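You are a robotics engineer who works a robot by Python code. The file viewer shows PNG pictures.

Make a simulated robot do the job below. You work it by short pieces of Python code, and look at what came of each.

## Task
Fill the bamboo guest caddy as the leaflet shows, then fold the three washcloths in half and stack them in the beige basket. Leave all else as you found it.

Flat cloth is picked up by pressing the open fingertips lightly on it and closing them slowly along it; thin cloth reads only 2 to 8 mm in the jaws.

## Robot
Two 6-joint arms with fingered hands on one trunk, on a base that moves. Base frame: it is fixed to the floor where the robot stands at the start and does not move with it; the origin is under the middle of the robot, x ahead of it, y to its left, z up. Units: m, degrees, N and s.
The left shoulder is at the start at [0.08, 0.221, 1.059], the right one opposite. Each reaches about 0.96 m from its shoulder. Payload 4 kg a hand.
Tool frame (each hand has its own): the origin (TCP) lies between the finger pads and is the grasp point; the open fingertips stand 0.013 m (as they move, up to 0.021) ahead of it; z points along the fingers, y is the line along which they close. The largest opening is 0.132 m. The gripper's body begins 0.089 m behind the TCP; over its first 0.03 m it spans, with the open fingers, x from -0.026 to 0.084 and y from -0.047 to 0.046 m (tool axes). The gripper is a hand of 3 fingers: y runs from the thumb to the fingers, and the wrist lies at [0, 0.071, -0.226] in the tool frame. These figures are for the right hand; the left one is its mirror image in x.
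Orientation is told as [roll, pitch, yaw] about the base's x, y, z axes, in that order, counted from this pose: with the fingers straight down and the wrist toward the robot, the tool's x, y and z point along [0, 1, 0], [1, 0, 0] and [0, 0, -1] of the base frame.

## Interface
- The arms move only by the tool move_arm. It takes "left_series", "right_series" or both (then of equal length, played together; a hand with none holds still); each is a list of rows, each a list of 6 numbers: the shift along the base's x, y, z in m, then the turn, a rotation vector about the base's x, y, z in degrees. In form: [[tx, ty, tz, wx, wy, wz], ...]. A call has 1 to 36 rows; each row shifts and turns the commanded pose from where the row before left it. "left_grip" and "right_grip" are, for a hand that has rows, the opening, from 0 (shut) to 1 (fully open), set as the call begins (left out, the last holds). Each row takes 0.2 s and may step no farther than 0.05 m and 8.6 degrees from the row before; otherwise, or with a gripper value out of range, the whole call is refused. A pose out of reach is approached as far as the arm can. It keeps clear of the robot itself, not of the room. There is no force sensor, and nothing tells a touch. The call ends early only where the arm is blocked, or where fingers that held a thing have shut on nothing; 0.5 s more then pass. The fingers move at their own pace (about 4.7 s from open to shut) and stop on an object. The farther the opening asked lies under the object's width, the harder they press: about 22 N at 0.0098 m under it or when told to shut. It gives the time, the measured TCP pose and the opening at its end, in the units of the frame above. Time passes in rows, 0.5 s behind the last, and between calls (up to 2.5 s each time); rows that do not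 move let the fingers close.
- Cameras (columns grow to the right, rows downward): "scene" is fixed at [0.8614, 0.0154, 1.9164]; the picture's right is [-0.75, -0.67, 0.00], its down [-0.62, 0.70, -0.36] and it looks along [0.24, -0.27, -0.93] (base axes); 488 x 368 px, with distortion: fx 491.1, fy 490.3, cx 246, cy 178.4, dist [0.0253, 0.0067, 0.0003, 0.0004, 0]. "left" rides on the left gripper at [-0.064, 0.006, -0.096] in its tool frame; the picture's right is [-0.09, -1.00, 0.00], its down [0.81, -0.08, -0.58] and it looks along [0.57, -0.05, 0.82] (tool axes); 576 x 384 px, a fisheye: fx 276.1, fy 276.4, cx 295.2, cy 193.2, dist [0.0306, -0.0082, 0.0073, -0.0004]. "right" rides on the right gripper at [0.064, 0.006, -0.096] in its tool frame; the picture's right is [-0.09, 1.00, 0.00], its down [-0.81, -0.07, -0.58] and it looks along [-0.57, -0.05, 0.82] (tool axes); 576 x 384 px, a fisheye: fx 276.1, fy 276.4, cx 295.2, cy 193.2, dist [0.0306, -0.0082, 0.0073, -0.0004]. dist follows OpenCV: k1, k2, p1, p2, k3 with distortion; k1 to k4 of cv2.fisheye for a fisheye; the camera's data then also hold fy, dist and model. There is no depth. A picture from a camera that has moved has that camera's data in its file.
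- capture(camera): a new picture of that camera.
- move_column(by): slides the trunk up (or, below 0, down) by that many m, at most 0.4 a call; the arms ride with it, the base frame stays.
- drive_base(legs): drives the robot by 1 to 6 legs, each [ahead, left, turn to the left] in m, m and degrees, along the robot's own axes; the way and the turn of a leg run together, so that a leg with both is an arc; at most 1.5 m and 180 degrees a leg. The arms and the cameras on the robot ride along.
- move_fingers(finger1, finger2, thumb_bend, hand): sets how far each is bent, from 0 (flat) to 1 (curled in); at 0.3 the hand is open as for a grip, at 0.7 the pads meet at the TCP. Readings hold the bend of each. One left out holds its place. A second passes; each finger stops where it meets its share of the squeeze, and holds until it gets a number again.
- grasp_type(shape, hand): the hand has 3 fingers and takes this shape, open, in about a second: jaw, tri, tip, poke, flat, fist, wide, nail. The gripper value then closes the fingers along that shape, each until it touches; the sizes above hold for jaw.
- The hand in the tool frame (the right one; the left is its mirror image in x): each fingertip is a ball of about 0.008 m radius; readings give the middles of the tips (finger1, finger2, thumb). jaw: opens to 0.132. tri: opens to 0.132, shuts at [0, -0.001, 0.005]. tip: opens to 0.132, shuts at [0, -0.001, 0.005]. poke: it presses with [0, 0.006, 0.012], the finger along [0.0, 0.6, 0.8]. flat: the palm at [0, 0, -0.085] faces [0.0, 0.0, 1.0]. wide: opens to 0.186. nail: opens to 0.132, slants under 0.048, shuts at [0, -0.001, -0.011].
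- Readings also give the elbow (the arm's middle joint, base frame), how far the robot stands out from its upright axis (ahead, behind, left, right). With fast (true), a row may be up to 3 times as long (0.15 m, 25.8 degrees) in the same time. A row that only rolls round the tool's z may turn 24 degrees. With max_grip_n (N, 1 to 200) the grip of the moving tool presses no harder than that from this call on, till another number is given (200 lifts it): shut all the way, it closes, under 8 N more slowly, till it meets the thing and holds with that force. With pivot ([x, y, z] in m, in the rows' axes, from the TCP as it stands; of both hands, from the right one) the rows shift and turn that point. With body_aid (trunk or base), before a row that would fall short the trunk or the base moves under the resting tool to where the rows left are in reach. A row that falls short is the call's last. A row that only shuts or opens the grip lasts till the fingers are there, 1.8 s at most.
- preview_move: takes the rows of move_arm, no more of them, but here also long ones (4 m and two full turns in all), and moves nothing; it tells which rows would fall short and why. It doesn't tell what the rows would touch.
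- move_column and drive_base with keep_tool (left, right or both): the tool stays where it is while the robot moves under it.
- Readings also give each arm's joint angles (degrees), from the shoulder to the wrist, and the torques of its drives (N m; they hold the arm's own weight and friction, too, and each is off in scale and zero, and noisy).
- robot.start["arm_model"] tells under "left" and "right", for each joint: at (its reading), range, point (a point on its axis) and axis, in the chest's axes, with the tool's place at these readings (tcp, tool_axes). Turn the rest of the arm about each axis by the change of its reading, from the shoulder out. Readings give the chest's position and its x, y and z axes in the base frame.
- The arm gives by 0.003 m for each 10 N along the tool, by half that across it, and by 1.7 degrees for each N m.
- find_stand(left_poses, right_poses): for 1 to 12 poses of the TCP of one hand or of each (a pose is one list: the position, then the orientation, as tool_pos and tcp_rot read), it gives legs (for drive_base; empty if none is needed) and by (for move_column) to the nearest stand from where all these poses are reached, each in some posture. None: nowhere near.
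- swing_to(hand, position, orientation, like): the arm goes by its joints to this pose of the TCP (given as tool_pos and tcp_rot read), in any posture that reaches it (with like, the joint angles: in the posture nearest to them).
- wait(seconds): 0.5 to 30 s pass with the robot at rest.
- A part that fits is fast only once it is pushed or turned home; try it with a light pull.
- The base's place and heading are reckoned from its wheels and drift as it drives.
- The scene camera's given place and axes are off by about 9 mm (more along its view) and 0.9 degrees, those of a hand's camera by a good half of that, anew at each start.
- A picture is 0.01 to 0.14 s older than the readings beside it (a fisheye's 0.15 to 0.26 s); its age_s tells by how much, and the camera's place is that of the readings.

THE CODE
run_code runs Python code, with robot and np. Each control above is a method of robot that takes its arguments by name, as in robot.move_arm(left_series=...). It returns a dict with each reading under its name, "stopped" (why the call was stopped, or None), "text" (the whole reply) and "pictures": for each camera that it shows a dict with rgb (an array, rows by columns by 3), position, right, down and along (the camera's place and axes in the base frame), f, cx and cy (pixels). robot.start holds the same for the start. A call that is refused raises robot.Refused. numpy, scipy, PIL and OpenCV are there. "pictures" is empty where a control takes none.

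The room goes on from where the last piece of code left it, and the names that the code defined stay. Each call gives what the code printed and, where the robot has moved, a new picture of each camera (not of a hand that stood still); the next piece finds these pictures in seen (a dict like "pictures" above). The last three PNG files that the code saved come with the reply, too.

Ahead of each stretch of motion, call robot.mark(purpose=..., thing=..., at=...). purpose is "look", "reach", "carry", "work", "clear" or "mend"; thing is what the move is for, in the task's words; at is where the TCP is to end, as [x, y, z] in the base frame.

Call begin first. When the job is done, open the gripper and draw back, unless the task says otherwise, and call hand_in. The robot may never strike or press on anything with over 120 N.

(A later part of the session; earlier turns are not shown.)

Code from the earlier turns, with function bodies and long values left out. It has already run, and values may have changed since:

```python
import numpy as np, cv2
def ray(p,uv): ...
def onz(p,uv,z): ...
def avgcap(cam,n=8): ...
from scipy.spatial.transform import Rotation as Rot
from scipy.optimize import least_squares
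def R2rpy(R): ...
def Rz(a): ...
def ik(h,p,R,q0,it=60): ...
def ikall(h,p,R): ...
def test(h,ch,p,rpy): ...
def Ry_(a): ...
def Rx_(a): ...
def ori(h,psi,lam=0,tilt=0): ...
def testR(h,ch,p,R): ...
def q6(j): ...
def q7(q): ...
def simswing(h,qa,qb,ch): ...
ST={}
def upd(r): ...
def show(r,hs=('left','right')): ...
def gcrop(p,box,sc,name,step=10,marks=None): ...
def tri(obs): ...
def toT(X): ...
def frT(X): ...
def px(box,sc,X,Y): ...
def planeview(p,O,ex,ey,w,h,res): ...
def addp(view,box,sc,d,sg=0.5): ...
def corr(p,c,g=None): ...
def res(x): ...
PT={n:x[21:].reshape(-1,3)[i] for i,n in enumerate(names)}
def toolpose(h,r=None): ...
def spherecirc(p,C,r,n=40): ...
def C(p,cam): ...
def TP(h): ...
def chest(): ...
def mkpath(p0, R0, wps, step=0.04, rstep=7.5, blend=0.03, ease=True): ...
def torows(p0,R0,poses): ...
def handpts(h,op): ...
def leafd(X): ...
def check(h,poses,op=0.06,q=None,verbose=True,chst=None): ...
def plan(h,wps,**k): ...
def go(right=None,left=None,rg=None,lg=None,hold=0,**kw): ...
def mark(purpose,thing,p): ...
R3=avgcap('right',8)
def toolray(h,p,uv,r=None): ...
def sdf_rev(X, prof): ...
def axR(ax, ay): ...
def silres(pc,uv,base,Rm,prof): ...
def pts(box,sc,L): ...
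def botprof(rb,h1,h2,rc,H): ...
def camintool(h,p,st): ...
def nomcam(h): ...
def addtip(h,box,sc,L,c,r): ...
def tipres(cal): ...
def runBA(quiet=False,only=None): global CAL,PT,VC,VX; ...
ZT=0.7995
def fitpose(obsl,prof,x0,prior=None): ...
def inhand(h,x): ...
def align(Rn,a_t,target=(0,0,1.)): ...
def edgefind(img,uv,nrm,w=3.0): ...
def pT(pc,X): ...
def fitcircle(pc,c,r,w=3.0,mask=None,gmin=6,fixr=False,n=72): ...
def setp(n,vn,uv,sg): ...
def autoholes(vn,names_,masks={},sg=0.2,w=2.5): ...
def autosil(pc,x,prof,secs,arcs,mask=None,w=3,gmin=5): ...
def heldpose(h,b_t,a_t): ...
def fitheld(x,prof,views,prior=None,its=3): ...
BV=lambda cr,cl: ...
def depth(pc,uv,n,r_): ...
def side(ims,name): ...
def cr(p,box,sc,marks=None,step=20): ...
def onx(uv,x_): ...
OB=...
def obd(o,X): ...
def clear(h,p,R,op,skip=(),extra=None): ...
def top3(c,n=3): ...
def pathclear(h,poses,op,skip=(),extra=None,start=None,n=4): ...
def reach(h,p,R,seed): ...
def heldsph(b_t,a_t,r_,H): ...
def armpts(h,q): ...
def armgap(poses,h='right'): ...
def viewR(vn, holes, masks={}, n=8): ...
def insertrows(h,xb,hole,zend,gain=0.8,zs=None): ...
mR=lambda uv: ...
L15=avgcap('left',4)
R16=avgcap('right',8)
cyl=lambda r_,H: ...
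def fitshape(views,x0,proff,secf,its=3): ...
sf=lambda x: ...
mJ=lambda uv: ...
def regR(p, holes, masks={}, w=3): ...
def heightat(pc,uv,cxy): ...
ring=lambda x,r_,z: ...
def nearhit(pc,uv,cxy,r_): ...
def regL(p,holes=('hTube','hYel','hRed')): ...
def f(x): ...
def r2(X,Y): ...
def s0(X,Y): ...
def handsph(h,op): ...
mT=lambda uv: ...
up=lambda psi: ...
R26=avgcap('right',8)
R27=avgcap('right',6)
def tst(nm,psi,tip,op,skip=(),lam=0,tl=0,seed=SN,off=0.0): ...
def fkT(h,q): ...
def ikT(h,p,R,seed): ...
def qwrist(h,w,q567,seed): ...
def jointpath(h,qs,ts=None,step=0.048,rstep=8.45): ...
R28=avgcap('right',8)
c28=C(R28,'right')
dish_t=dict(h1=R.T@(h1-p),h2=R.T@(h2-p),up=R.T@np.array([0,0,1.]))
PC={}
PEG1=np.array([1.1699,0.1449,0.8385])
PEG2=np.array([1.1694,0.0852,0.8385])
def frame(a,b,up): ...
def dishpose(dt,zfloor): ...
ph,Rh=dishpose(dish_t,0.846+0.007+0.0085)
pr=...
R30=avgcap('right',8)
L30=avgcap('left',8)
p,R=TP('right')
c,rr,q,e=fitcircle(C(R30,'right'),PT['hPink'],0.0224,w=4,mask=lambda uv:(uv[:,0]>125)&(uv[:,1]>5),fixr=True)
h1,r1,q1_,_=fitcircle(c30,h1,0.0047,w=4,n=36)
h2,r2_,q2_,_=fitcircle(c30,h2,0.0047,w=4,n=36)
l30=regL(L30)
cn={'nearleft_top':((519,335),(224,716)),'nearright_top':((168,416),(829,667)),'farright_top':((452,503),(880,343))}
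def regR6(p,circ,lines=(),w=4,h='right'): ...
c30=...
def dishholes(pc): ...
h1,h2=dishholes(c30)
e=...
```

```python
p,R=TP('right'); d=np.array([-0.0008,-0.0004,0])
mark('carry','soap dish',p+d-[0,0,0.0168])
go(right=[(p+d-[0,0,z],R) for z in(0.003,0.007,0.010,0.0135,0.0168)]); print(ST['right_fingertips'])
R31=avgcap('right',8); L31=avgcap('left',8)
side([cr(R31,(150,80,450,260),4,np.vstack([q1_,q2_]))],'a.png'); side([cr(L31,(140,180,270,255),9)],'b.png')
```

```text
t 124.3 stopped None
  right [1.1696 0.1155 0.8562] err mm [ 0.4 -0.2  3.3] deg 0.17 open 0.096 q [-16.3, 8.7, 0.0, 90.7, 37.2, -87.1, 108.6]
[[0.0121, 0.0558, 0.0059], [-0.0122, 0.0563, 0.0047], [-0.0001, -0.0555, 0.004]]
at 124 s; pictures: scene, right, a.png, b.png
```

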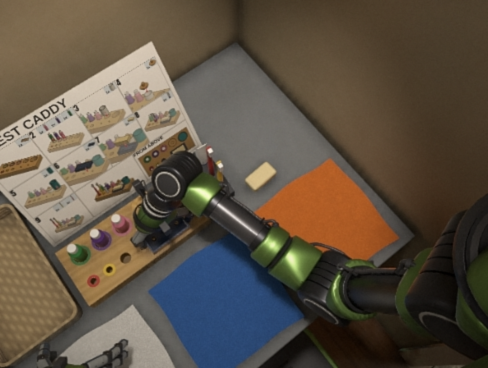

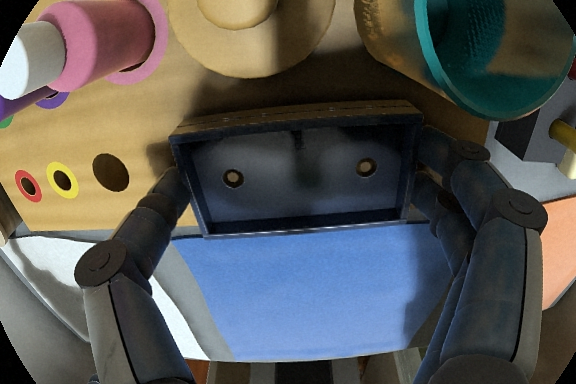

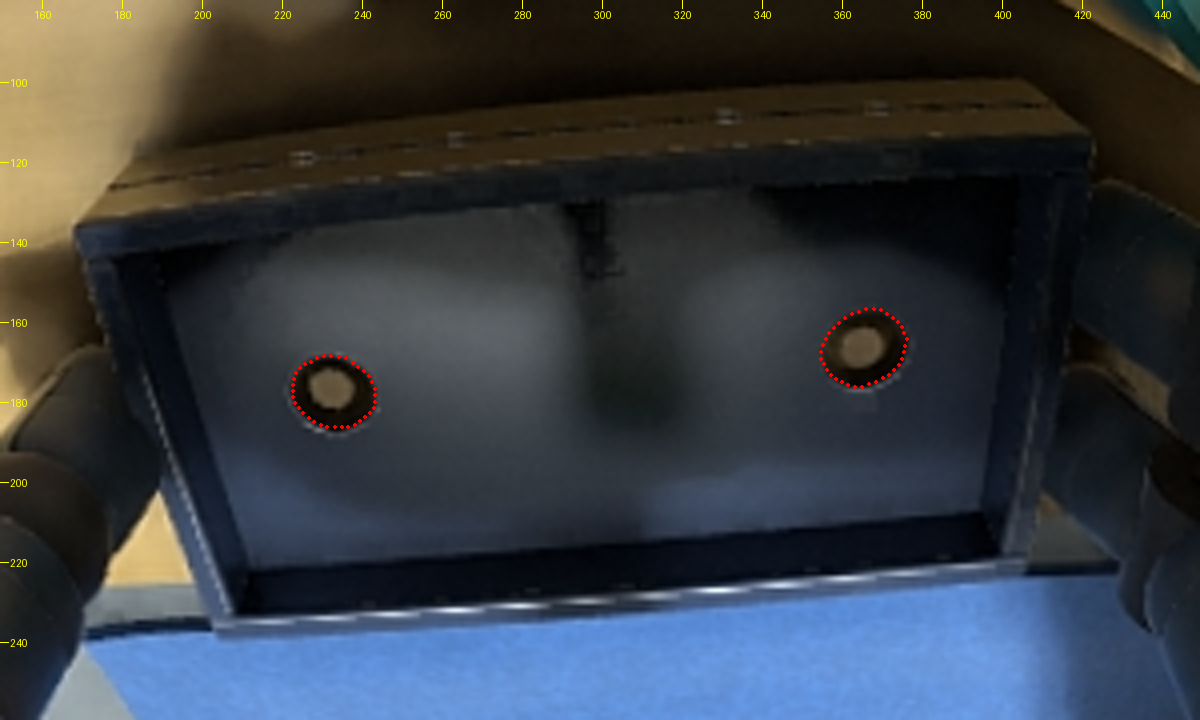

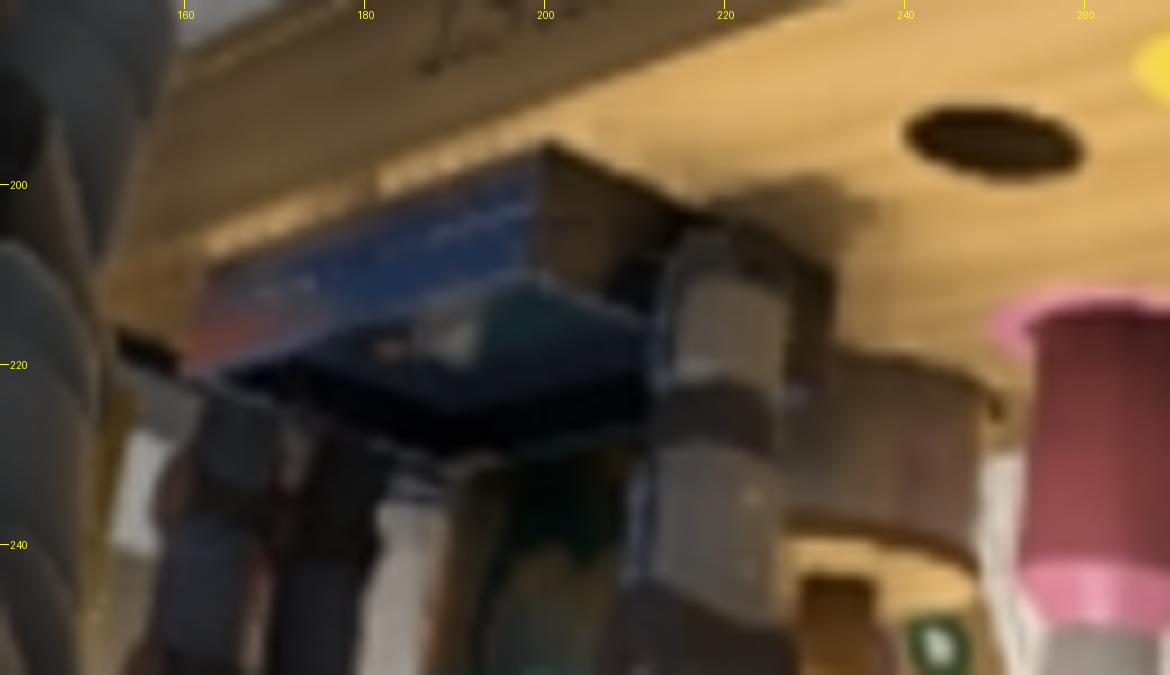

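```python
def sdf_box(X,hs_,rr=0.004):
    D=np.abs(X)-(hs_-rr); return np.linalg.norm(np.maximum(D,0),axis=-1)+np.minimum(D.max(-1),0)-rr
def boxres(pc,uv,c,Rm,hs_,rr=0.004):
    o=(toT(pc['position'])-c)@Rm; d=toT(ray(pc,uv))@Rm; t0=-(d@o); ts=t0[:,None]+np.linspace(-0.06,0.06,120)[None]; dt=0.001
    for k in range(3):
        s_=sdf_box(o+d[:,None,:]*ts[...,None],hs_,rr); i=s_.argmin(1); tb=ts[np.arange(len(i)),i]; m=s_.min(1); ts=tb[:,None]+np.linspace(-dt,dt,13)[None]; dt/=6
    return m/tb*pc['f']
so_ob=[(VC['R2'],pts((45,20),4,[(600,66),(700,65),(780,68),(818,120),(816,180),(780,216),(680,215),(590,215),(548,170),(540,115),(548,85)])),
(VC['S'],pts((180,55),8,[(560,962),(640,888),(730,890),(755,915),(740,978),(650,1058),(565,1058),(535,1028)])),
(C(R16,'right'),pts((90,0),3,[(965,242),(1010,205),(1100,218),(1140,283),(1185,363),(1165,448),(1000,375),(965,328),(940,285),(1045,192)])),
(c28,pts((120,10),4,[(1215,490),(1240,390),(1360,293),(1430,303)]))]
def f(x): return np.concatenate([boxres(pc,uv,np.r_[x[:2],ZT+x[5]],Rz(x[2]),x[3:6]) for pc,uv in so_ob])
so=least_squares(f,[1.151,-0.145,3,0.02,0.037,0.01],x_scale=[.001,.001,1,.001,.001,.001],loss='soft_l1'); print(so.x,np.abs(so.fun).round(1)); SO=so.x
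OB['soap']=('box',SO[0],SO[1],SO[3],SO[4],ZT+2*SO[5],SO[2]); OB['dish']=('box',1.1697,0.115,0.0275,0.05,0.858,-0.5)
for tl in(0,-5,5): tst('soap',-90+SO[2],(SO[0],SO[1],0.815),0.09,(),0,tl)
for lam in(-10,-20): tst('soap',-90+SO[2],(SO[0],SO[1],0.815),0.09,(),lam)
```

```text
[ 1.1501 -0.1456  3.2024  0.0196  0.0363  0.0118] [0.5 0.4 0.7 0.2 0.1 1.1 0.6 0.5 0.1 0.1 0.  0.8 0.  0.5 0.4 0.7 0.2 0.9 0.7 0.9 0.1 1.2 0.9 0.5 0.4 0.5 0.  2.4 2.3 2.1 0.9 0.2 0.3]
soap -86.79755949725401 0 0 {'table': 6.5, 'soap': 8.7, 'holder': 9.7, 'ybrush': 31.0} (array([  19.,    8.,   85.,   38., -107.,   74.]), np.float64(0.0), 8) (np.float64(0.0001), 0)
soap -86.79755949725401 0 -5 {'table': 1.8, 'holder': 7.3, 'soap': 8.3, 'ybrush': 27.6} (array([  17.,    7.,   88.,   34., -105.,   76.]), np.float64(0.0002), 10) (np.float64(0.0001), 2)
soap -86.79755949725401 0 5 {'table': 2.9, 'soap': 8.3, 'holder': 11.7, 'ybrush': 34.1} (array([  22.,    9.,   83.,   43., -109.,   73.]), np.float64(0.0), 6) (np.float64(0.0051), 0)
soap -86.79755949725401 -10 0 {'table': 5.4, 'soap': 8.7, 'holder': 11.0, 'ybrush': 35.1} (array([  22.,    2.,   92.,   41., -102.,   67.]), np.float64(0.0), 13) (np.float64(0.0002), 6)
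soap -86.79755949725401 -20 0 {'table': 3.4, 'soap': 8.7, 'holder': 12.0, 'ybrush': 35.1} (array([ 24.,  -3.,  96.,  44., -96.,  59.]), np.float64(0.0), 19) (np.float64(0.0), 12)
at 124 s; pictures: none, as the robot has not moved
```

```python
Rg=ori('right',-90+SO[2],-4,-1); pg=np.array([SO[0],SO[1],0.8150])-Rg@np.array([0,-0.0003,0.005]); pre=pg+[0,0,0.03]
p,R=TP('right')
pr=plan('right',[(p+[0,0,0.045],R),((1.105,0.05,0.925),ori('right',-92,-14)),((1.10,-0.12,0.915),ori('right',-92,-20)),(pre+[-0.005,0,0.025],ori('right',-90+SO[2],-8,-1)),(pre,Rg)],step=0.042,rstep=8,blend=0.035)
check('right',pr,0.11); w=pathclear('right',pr[1:-2],0.11,start=pr[0]); w2=pathclear('right',pr[-3:],0.09,start=pr[-4])
assert min(w.values())>0.003
mark('clear','soap dish',p)
go(right=[],rg=0.83,hold=1)
mark('reach','soap',pre)
go(right=pr[:]); 
R32=avgcap('right',8); c32=C(R32,'right')
def boxpts(c,Rm,hs_): return c+np.array([(a*hs_[0],b*hs_[1],z*hs_[2]) for a in(-1,1) for b in(-1,1) for z in(-1,1)])@Rm.T
side([cr(R32,(170,50,430,240),5,pT(c32,boxpts(np.r_[SO[:2],ZT+SO[5]],Rz(SO[2]),SO[3:6])))],'a.png'); print(ST['right_fingertips'])
```

```text
right 12 rows {'err': 0.0, 'marg': 6.118, 'wallR': 0.071, 'wallL': 0.338, 'leaf': 0.12, 'dq': 10.85, 'elbz': 1.022, 'mj': (10, 4)} q [  20.    5.   94.   39. -108.   75.] elb [ 0.81 -0.1   1.06] wr [ 1.14 -0.21  1.08]
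  clear {'dish': 9.4, 'tum': 17.9, 'caddy': 23.7, 'ybrush': 35.4}
  clear {'holder': 15.5, 'soap': 18.2, 'ybrush': 33.1, 'table': 35.6}
t 125.7 stopped None
  right [1.1697 0.1156 0.8528]  open 0.1094 q [-16.3, 8.7, 0.0, 90.2, 37.1, -86.8, 108.4]
t 128.7 stopped None
  right [ 1.1494 -0.1463  0.8504] err mm [-0.3 -0.4  0.4] deg 0.32 open 0.1094 q [19.8, 4.6, 0.0, 94.8, 39.3, -108.4, 75.1]
[[0.012, 0.0629, 0.0044], [-0.0123, 0.0634, 0.0051], [-0.0002, -0.0636, 0.0046]]
at 129 s; pictures: scene, right, a.png
```

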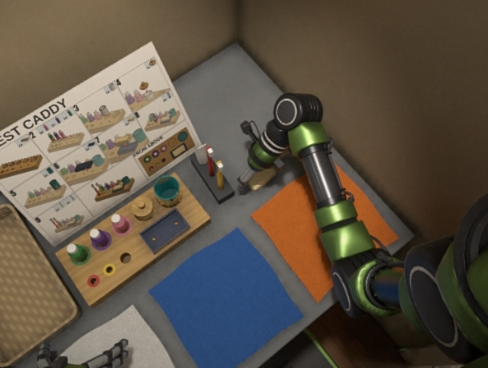

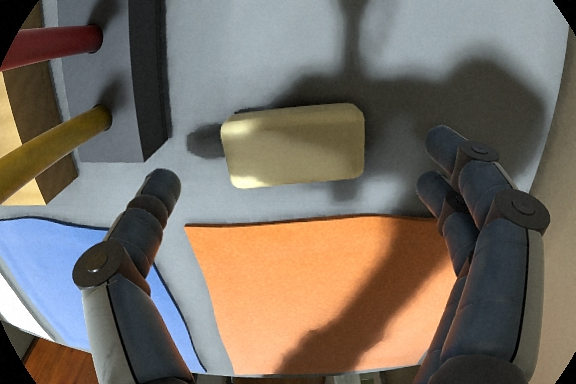

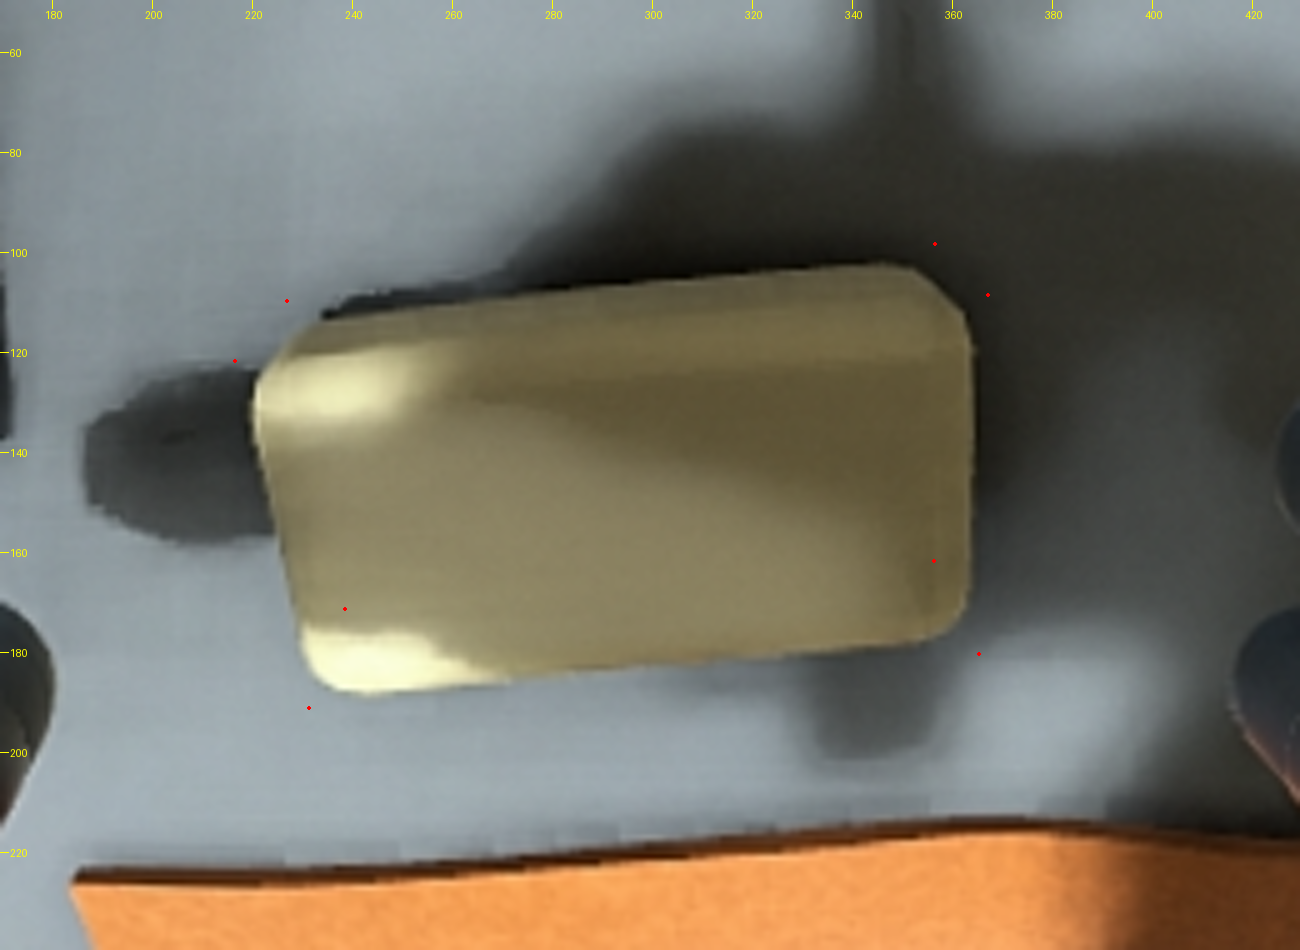

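```python
pg=np.array([SO[0],SO[1]+0.0002,0.8140])-Rg@np.array([0,-0.0003,0.005])
mark('reach','soap',pg)
go(right=[(pg+[0,0,z],Rg) for z in(0.029,0.026,0.019,0.010,0.003,0)],rg=0.65)
go(right=[],rg=0.0,hold=1,max_grip_n=10); print(ST['right_fingertips'])
R33=avgcap('right',8); c33=C(R33,'right')
side([cr(R33,(170,80,430,270),5,pT(c33,boxpts(np.r_[SO[:2],ZT+SO[5]],Rz(SO[2]),SO[3:6])))],'a.png')
p,R=TP('right'); soap_t=(R.T@(np.r_[SO[:2],ZT]-p),R.T@Rz(SO[2])); print(soap_t[0])
```

```text
t 130.2 stopped None
  right [ 1.1503 -0.1454  0.8192] err mm [0.5 0.2 0.2] deg 0.23 open 0.0861 q [19.7, 5.0, 0.0, 89.1, 38.5, -104.6, 72.1]
t 131.6 stopped None
  right [ 1.15   -0.1453  0.819 ]  open 0.0705 q [19.7, 4.9, 0.0, 89.1, 38.5, -104.6, 72.1]
[[0.0122, 0.042, 0.0053], [-0.0118, 0.0437, 0.0056], [0.0003, -0.0438, 0.0029]]
[-0.0013  0.0001  0.0195]
at 132 s; pictures: scene, right, a.png
```

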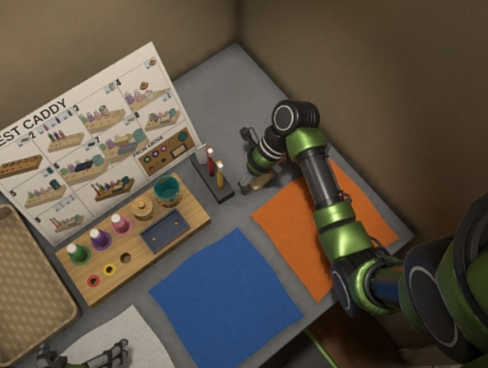

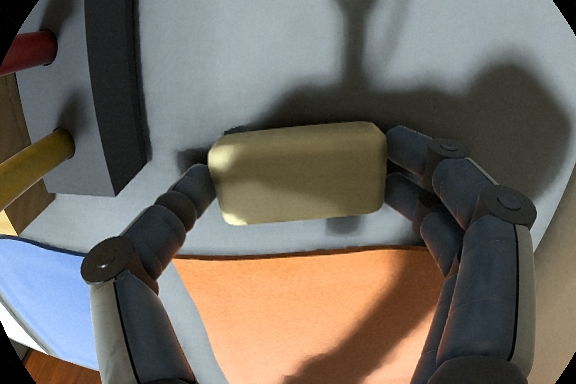

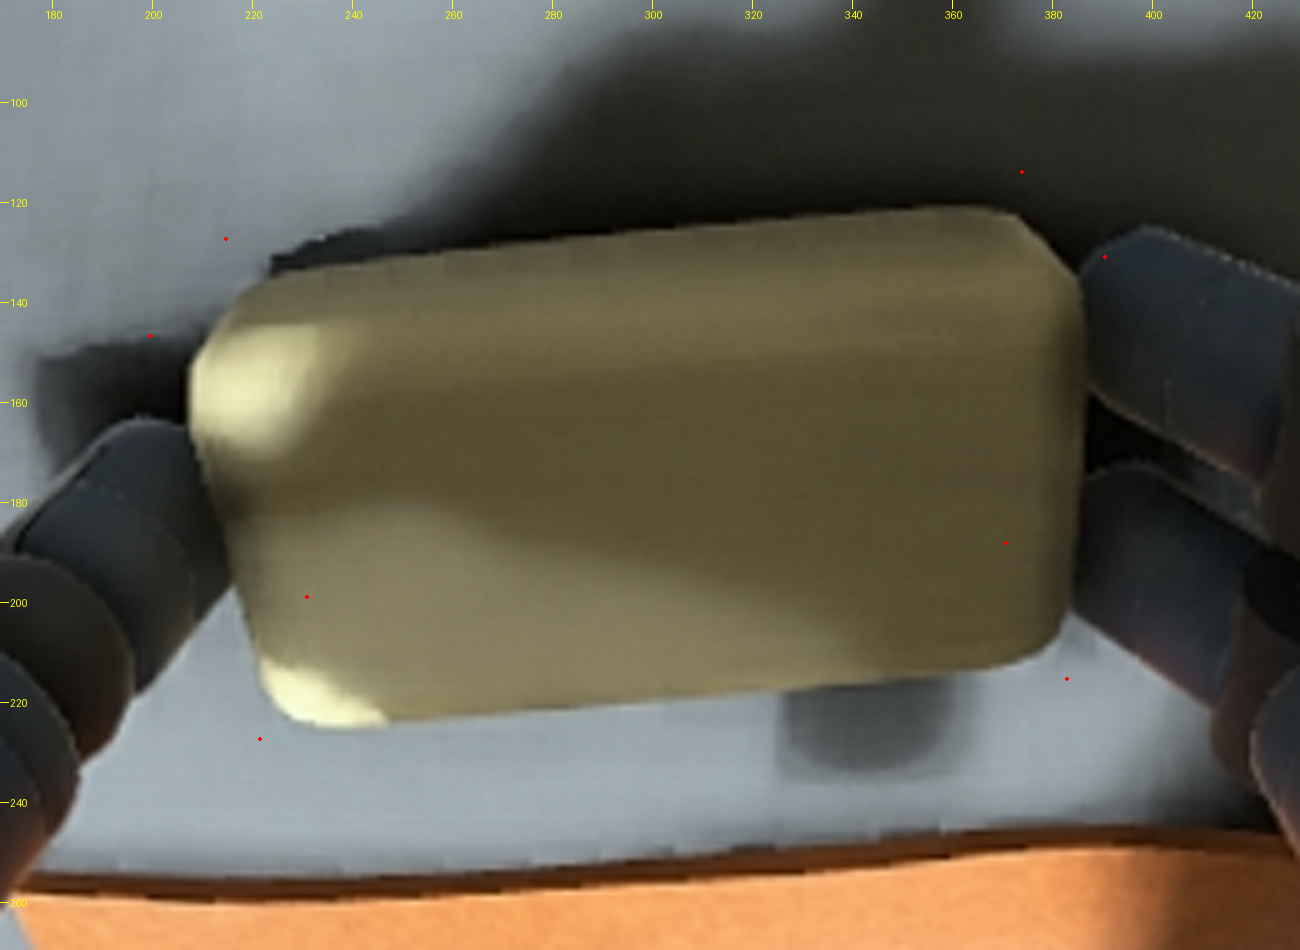

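```python
OB.pop('soap')
Rh=Rz(-0.5)@soap_t[1].T; ph=np.r_[1.1700,0.1150,0.8525]-Rh@soap_t[0]; print(ph)
p,R=TP('right')
hs=np.array([(x_,y_,0.011,0.009) for x_ in(-0.012,0.011) for y_ in(-0.028,0,0.028)])
pr=plan('right',[(p+[-0.003,0,0.04],ori('right',-88,-9,-1)),((1.105,-0.11,0.915),ori('right',-92,-19)),((1.11,0.06,0.925),ori('right',-91,-12)),(ph+[0,0,0.045],Rh),(ph+[0,0,0.012],Rh)],step=0.042,rstep=8,blend=0.03)+[(ph+[0,0,0.005],Rh),(ph,Rh)]
check('right',pr,0.07); w=pathclear('right',pr[1:-2],0.07,(),hs,start=pr[0])
assert min(w.values())>0.002
mark('carry','soap',ph)
go(right=pr); print(ST['right_fingertips'])
R34=avgcap('right',6); L34=avgcap('left',6)
side([cr(R34,(150,80,450,270),4)],'a.png'); side([cr(L34,(140,180,270,255),9)],'b.png')
```

```text
[1.17   0.1154 0.872 ]
right 14 rows {'err': 0.0, 'marg': 9.423, 'wallR': 0.071, 'wallL': 0.358, 'leaf': 0.123, 'dq': 10.899, 'elbz': 1.004, 'mj': (1, 4)} q [-17.   7.  95.  36. -86. 108.] elb [ 0.83 -0.05  1.06] wr [1.15 0.05 1.1 ]
  clear {'dish': 4.8, 'table': 18.4, 'tum': 18.9, 'holder': 20.1}
t 135.3 stopped None
  right [1.1698 0.1151 0.8721] err mm [-0.2 -0.2  0.1] deg 0.42 open 0.0697 q [-16.8, 6.5, 0.0, 96.0, 35.9, -86.2, 109.0]
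[[0.0122, 0.042, 0.0053], [-0.0112, 0.0433, 0.0049], [0.0003, -0.0438, 0.0029]]
at 135 s; pictures: scene, right, a.png, b.png
```

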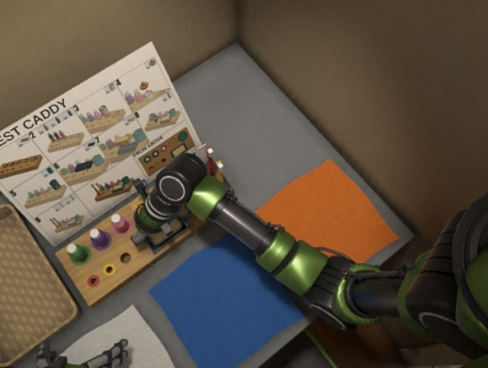

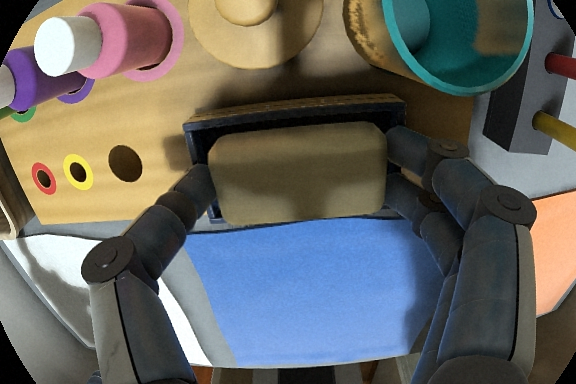

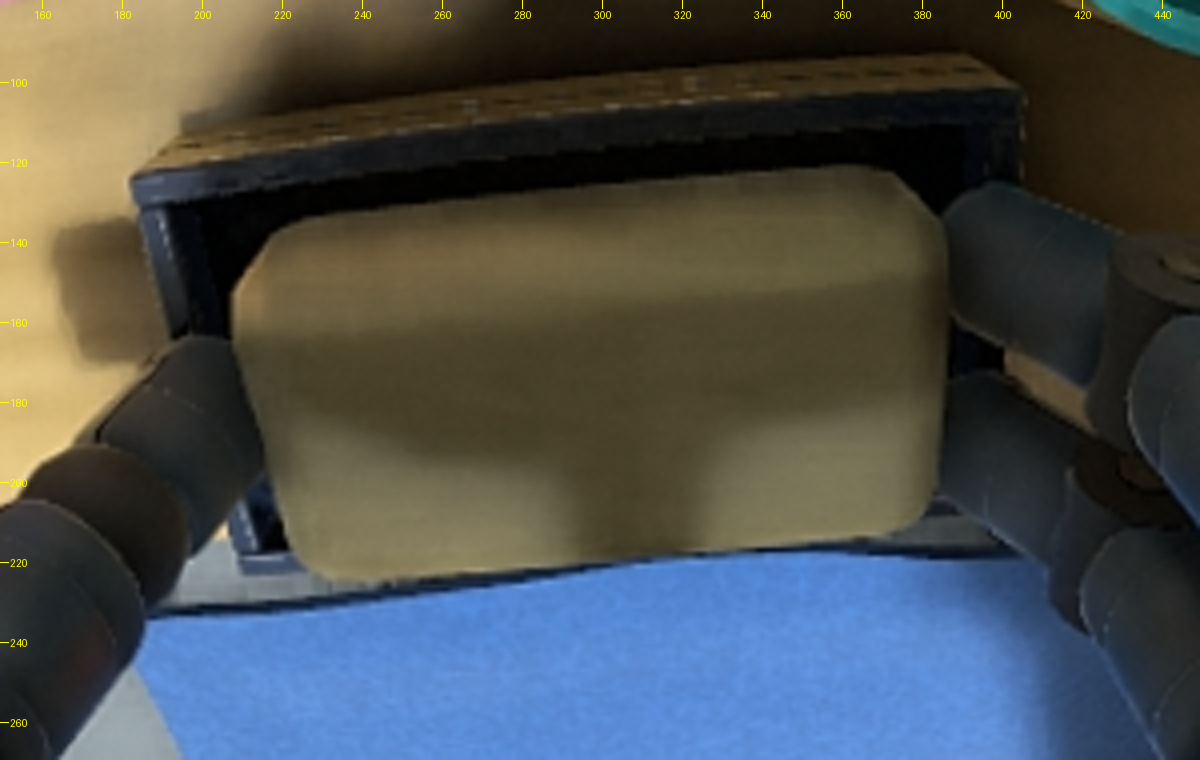

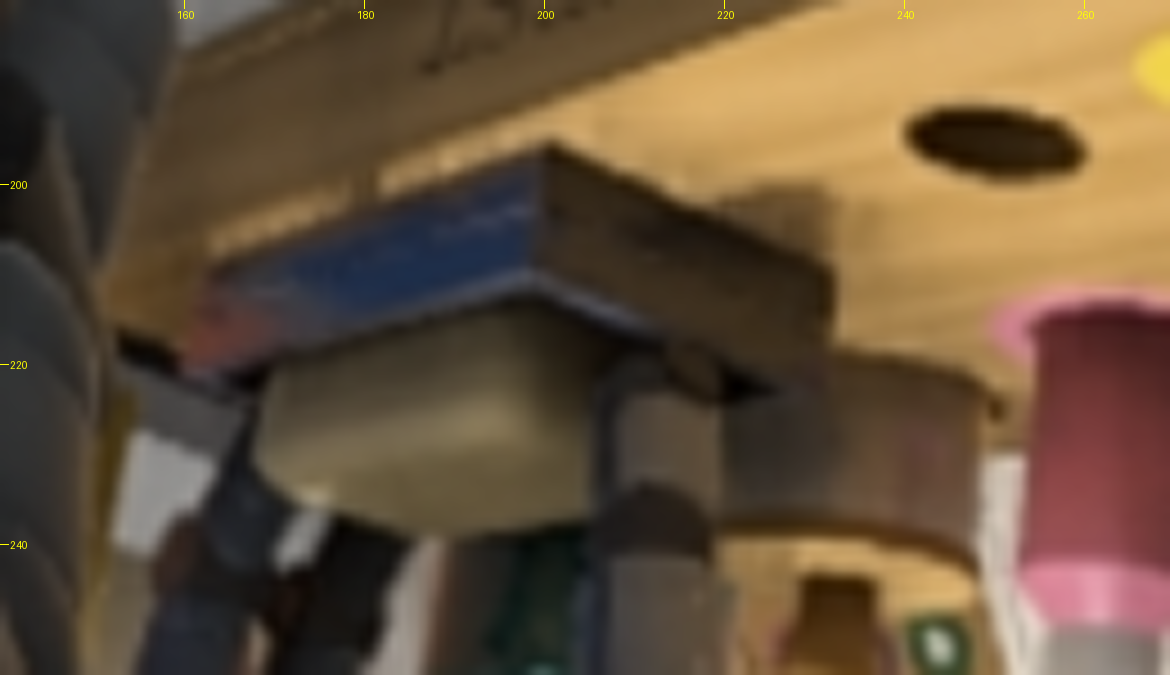

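```python
side([cr(L34,(130,230,330,384),4),cr(L15,(280,230,420,384),4)],'a.png')
side([cr(R28,(235,235,435,384),4),cr(R26,(15,0,165,110),4)],'b.png')
side([cr(R27,(0,0,150,200),4),cr(R3,(485,85,576,180),6)],'c.png')
```

```text
at 135 s; pictures: a.png, b.png, c.png
```

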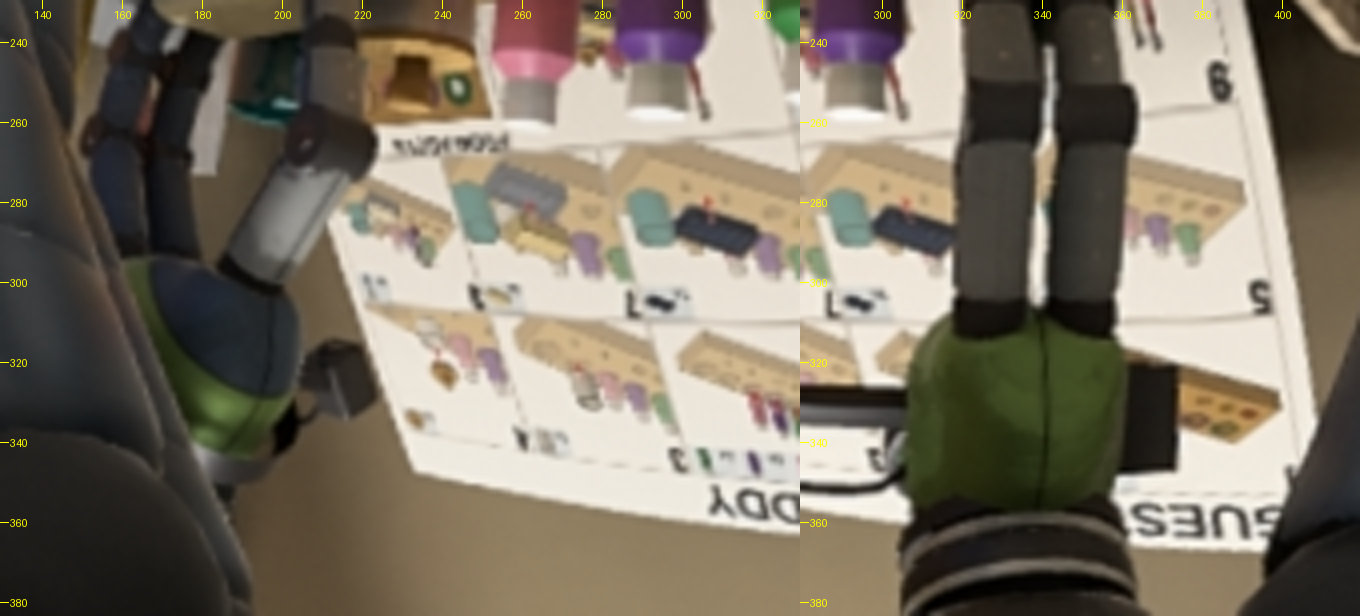

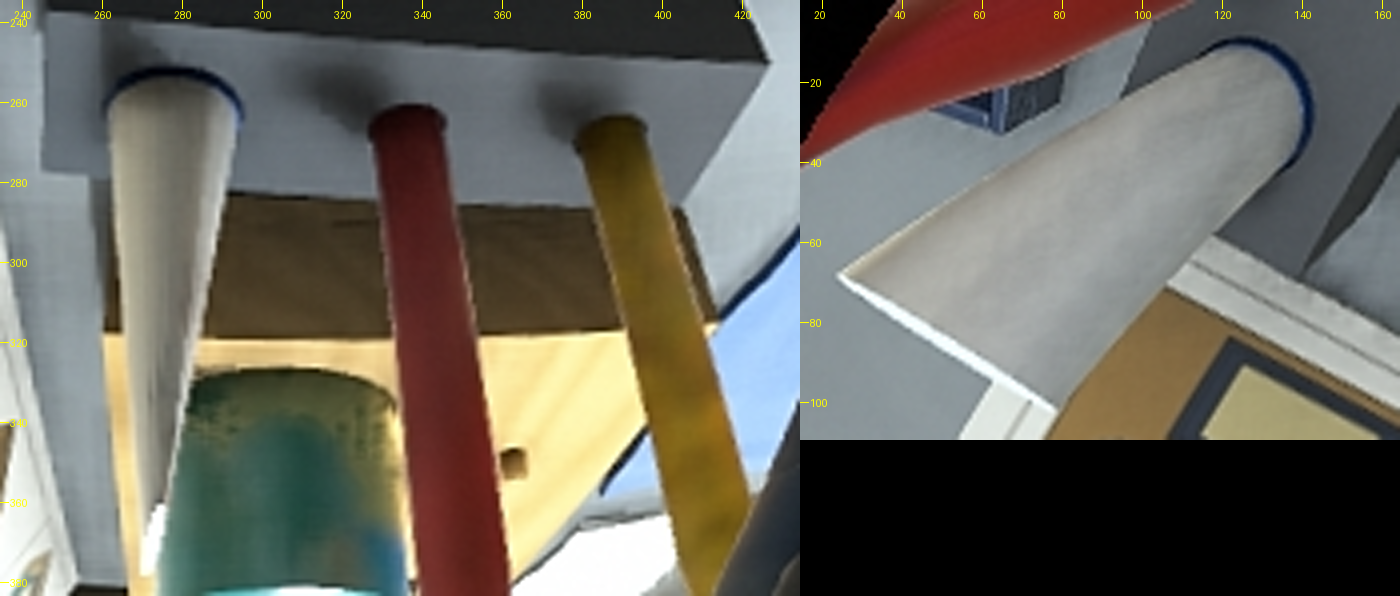

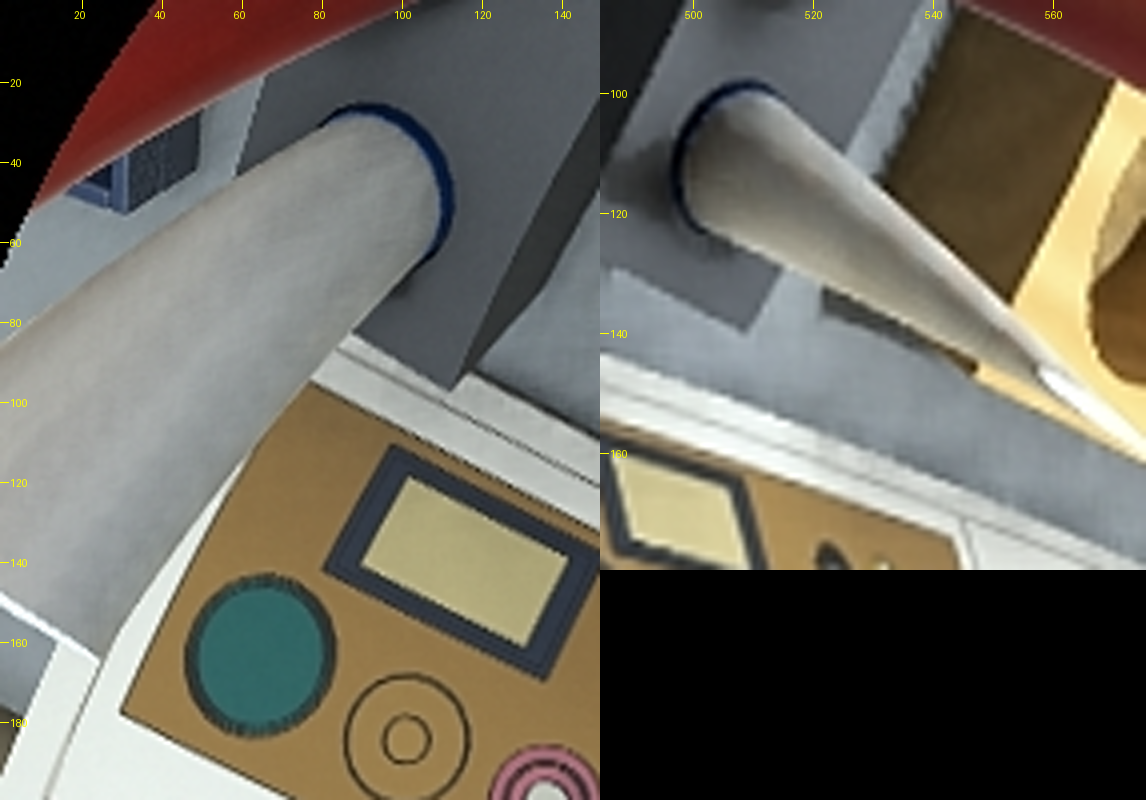

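```python
_hs0=handsph
def handsph(h,op):
    sg=1 if h=='right' else -1
    return np.vstack([_hs0(h,op),[(-sg*0.035,y_,z_,0.007) for y_ in(-0.015,0.005,0.025) for z_ in(-0.11,-0.13)]])
c26b=PC['R26']; c27=PC['R27']
cR_=tri([(c26b,px((15,0),4,838-800,275)),(VC['R2'],r2(42,680)),(VC['S'],s0(645,77))]); cL_=tri([(c26b,px((15,0),4,1057-800,412)),(c27,px((0,0),4,101,660))])
print('crimp',toT(cR_[0]),cR_[1],toT(cL_[0]),cL_[1])
for nm,pc in(('R28',c28),('R26',c26b),('R27',c27),('R3',C(R3,'right'))):
    o=toT(pc['position'])[:2]-np.array([1.262,-0.056]); u0=pT(pc,[1.262,-0.056,0.832])[0]; un=pT(pc,np.r_[np.array([1.262,-0.056])+o/np.linalg.norm(o)*0.012,0.832])[0]
    c,rr,q,e=fitcircle(pc,[1.262,-0.056,0.832],0.0122,w=3,mask=lambda uv:((uv-u0)@(un-u0))>-0.1*np.sum((un-u0)**2),fixr=True); print(nm,c.round(4),len(q),round(e,2))
OB['soap']=('box',1.17,0.115,0.02,0.0365,0.872,-0.5)
OB['rbrush']=('cyl',1.2195,-0.0528,0.008,0.981)
for lam in(6,10,14): tst('tube',-95,(1.262,-0.056,0.858),0.04,('tube',),lam)
tst('place',-90,(1.176,0.2173,0.858),0.04,(),10)
```

```text
crimp [ 1.2596 -0.072   0.9102] [[-1.0, 1.0], [-0.6, -0.2], [-0.2, 0.4]] [ 1.2685 -0.0432  0.9034] [[-0.0, -0.0], [0.0, 0.0]]
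R28 [ 1.2616 -0.0564  0.832 ] 30 0.12
R26 [ 1.2636 -0.0578  0.832 ] 30 0.15
R27 [ 1.2625 -0.057   0.832 ] 34 0.33
R3 [ 1.2632 -0.0575  0.832 ] 31 0.04
tube -95 6 0 {'rbrush': 5.3, 'holder': 17.0, 'leaf': 28.6, 'tum': 34.6} (array([  6.,  25.,  68.,  40., -98.,  95.]), np.float64(0.0), 17) (np.float64(0.0), 10)
tube -95 10 0 {'rbrush': 13.5, 'holder': 16.2, 'leaf': 19.7, 'tum': 36.1} (array([  6.,  28.,  63.,  40., -99.,  96.]), np.float64(0.0), 16) (np.float64(0.0), 8)
tube -95 14 0 {'leaf': 10.9, 'holder': 15.4, 'rbrush': 21.8, 'caddy': 37.3} (array([   6.,   31.,   57.,   41., -100.,   97.]), np.float64(0.0), 15) (np.float64(0.0), 7)
place -90 10 0 {'caddy': 10.2, 'dish': 11.2, 'soap': 16.4, 'pink': 22.0} (array([-25.,  22.,  73.,  40., -85., 118.]), np.float64(0.0), 30) (np.float64(0.0), 23)
at 135 s; pictures: none, as the robot has not moved
```

```python
Rg=ori('right',-95,10); pg=np.array([1.2622,-0.0568,0.858])-Rg@np.array([0,0.0015,0.005]); pre=pg+[0,0,0.066]
p,R=TP('right')
pr=plan('right',[(p+[0,0,0.05],R),((1.265,0.075,0.945),ori('right',-95,8)),(pre+[0.003,0.03,0.008],Rg),(pre,Rg)],step=0.038,rstep=8,blend=0.035)
check('right',pr,0.08); w=pathclear('right',pr[1:],0.08,start=pr[0])
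assert min(w.values())>0.003
mark('clear','soap',p)
go(right=[],rg=0.62,hold=1)
mark('reach','toothpaste tube',pre)
go(right=pr,rg=0.32)
R35=avgcap('right',8); c35=C(R35,'right')
side([cr(R35,(200,40,400,260),5)],'a.png'); print(ST['right_fingertips'])
```

```text
right 10 rows {'err': 0.0, 'marg': 7.819, 'wallR': 0.156, 'wallL': 0.353, 'leaf': 0.047, 'dq': 8.462, 'elbz': 1.053, 'mj': (9, 4)} q [   6.   28.   74.   42. -107.  104.] elb [ 0.96 -0.09  1.12] wr [ 1.3  -0.13  1.15]
  clear {'soap': 8.8, 'tube': 10.4, 'rbrush': 13.9, 'dish': 17.8}
t 136.8 stopped None
  right [1.1698 0.1156 0.8714]  open 0.0836 q [-16.9, 6.6, 0.0, 95.9, 35.7, -86.2, 109.1]
t 139.5 stopped None
  right [ 1.2649 -0.0557  0.9329] err mm [ 1.7 -0.3  4. ] deg 0.58 open 0.0695 q [6.0, 27.8, 0.0, 75.2, 42.8, -107.7, 104.2]
[[0.0116, 0.0439, 0.0051], [-0.0114, 0.0429, 0.0047], [-0.0003, -0.0442, 0.0036]]
at 140 s; pictures: scene, right, a.png
```

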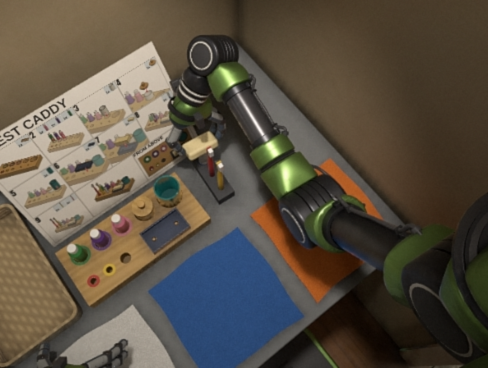

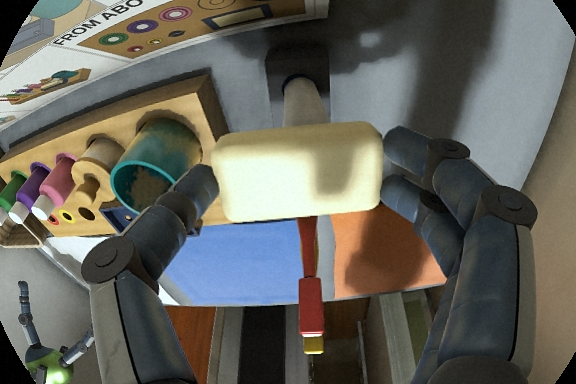

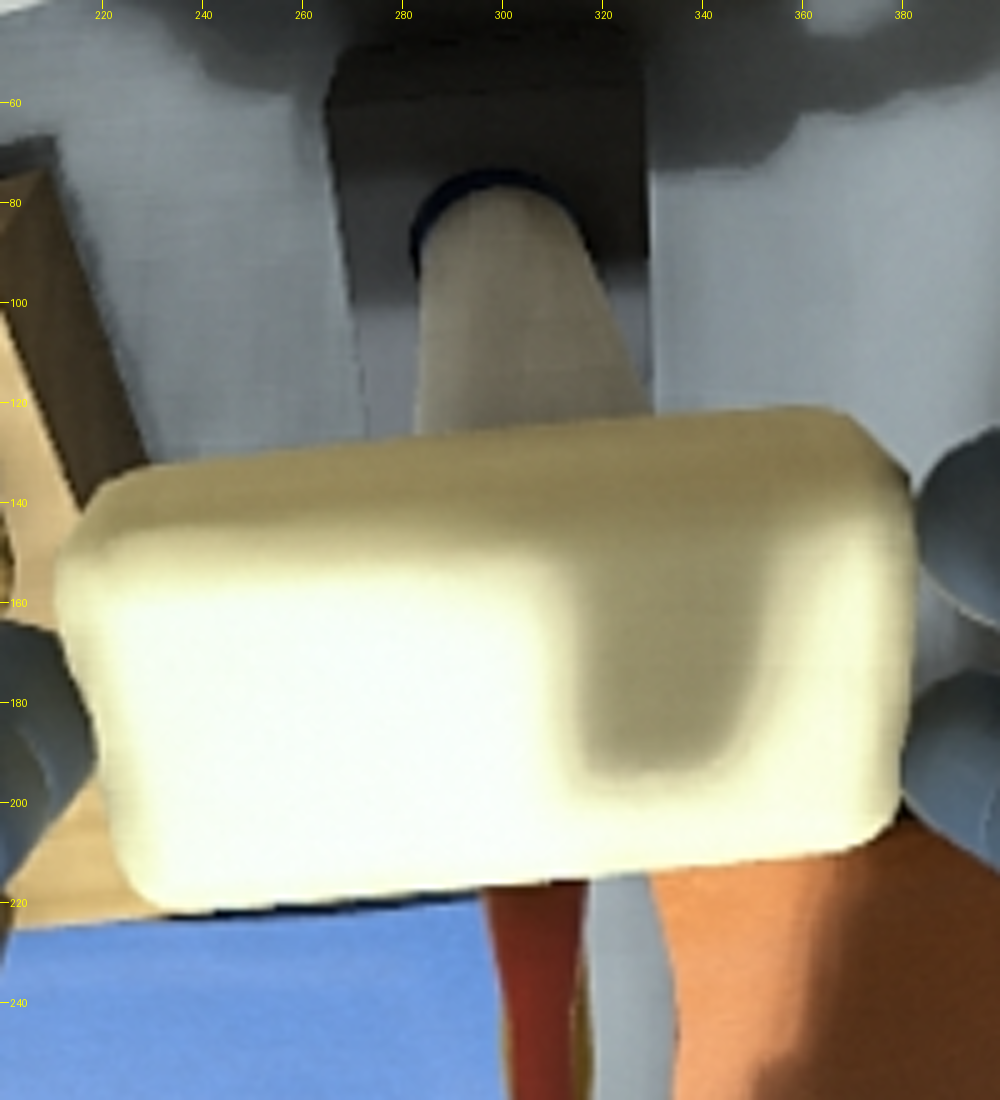

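```python
s33=pts((170,80),5,[(270,278),(600,233),(960,207),(1020,218),(1080,290),(1085,400),(1070,610),(1020,660),(700,698),(340,728),(275,712),(255,660),(192,400),(200,345)])
s35=pts((200,40),5,[(145,467),(480,428),(800,406),(850,416),(908,480),(915,600),(900,800),(850,848),(520,883),(180,912),(130,893),(112,840),(55,590),(68,535)])
p,R=TP('right'); hs_=SO[3:6].copy()
ST33p=np.array([1.15,-0.1453,0.819])
def f(x): return np.r_[boxres(c33,s33,np.r_[x[:2],ZT+x[5]],Rz(x[2]),x[3:6],x[6]),(x[5]-0.0112)/0.001]
so=least_squares(f,np.r_[SO,0.005],x_scale=[.001,.001,1,.001,.001,.001,.001],loss='soft_l1'); print(so.x,np.abs(so.fun).round(1)); hs_=so.x[3:6]; rr_=so.x[6]
c0=p+R@soap_t[0]+R@soap_t[1]@np.array([0,0,hs_[2]]); R0_=R@soap_t[1]
def f(x): return np.r_[boxres(c35,s35,c0+x[:3],Rot.from_rotvec(np.radians(x[3:])).as_matrix()@R0_,hs_,rr_),x[3:]/3]
so=least_squares(f,np.zeros(6),x_scale=[.001]*3+[1]*3,loss='soft_l1'); print(so.x,np.abs(so.fun).round(1))
Rs=Rot.from_rotvec(np.radians(so.x[3:])).as_matrix()@R0_; bot=c0+so.x[:3]-Rs@np.array([0,0,hs_[2]]); soap2=(R.T@(bot-p),R.T@Rs); print(bot,soap2[0],soap_t[0])
```

```text
[ 1.1481 -0.146   4.3132  0.0196  0.0371  0.0115  0.006 ] [0.2 0.7 0.2 0.2 0.2 0.3 0.2 0.9 0.2 0.1 1.  0.2 1.7 0.2 0.3]
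[-0.0042  0.0003 -0.0036  2.1634  1.1468 -0.5487] [0.2 0.6 0.3 0.1 0.7 0.  0.1 0.  0.3 0.1 0.7 0.  0.7 0.3 0.7 0.4 0.2]
[ 1.256  -0.0544  0.9105] [-0.0051 -0.0003  0.0236] [-0.0013  0.0001  0.0195]
at 140 s; pictures: none, as the robot has not moved
```

```python
OB.pop('soap')
st=soap2[0]+np.array([0.002,0,0]); Rh=Rz(-0.5)@(soap2[1]).T
Rh=Rot.from_rotvec(0.5*Rot.from_matrix(Rh@(Rz(-0.5)@soap_t[1].T).T).as_rotvec()).as_matrix()@(Rz(-0.5)@soap_t[1].T)
ph=np.r_[1.1700,0.1150,0.8490]-Rh@st; print(ph,R2rpy(Rh))
p,R=TP('right')
hs=np.array([(x_,y_,0.015,0.009) for x_ in(-0.015,0.008) for y_ in(-0.028,0,0.028)])
pr=plan('right',[(p+[0.003,0,0.022],R),((1.268,0.075,0.955),ori('right',-93,8)),(ph+[0,0,0.06],Rh),(ph+[0,0,0.014],Rh)],step=0.034,rstep=8,blend=0.025)+[(ph+[0,0,0.006],Rh),(ph,Rh)]
check('right',pr,0.07); w=pathclear('right',pr[1:-3],0.07,(),hs,start=pr[0])
assert min(w.values())>0.002
mark('mend','soap',ph)
go(right=pr); print(ST['right_fingertips'])
R36=avgcap('right',6); L36=avgcap('left',6)
side([cr(R36,(150,80,450,270),4)],'a.png'); side([cr(L36,(140,180,270,285),9)],'b.png')
```

```text
[1.1712 0.1155 0.8728] [  4.5625  -1.8648 -90.4779]
right 13 rows {'err': 0.0, 'marg': 6.158, 'wallR': 0.154, 'wallL': 0.357, 'leaf': 0.053, 'dq': 8.928, 'elbz': 1.045, 'mj': (1, 4)} q [-17.   7.  96.  35. -86. 109.] elb [ 0.83 -0.05  1.06] wr [1.15 0.05 1.1 ]
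  clear {'tube': 11.0, 'rbrush': 12.1, 'dish': 14.5, 'tum': 18.9}
t 142.5 stopped None
  right [1.1691 0.1154 0.8729] err mm [-2.1 -0.1  0.1] deg 0.21 open 0.0695 q [-17.5, 6.5, 0.0, 96.3, 34.6, -86.2, 109.0]
[[0.0118, 0.0444, 0.0048], [-0.0119, 0.0442, 0.0051], [-0.0004, -0.0429, 0.0038]]
at 142 s; pictures: scene, right, a.png, b.png
```

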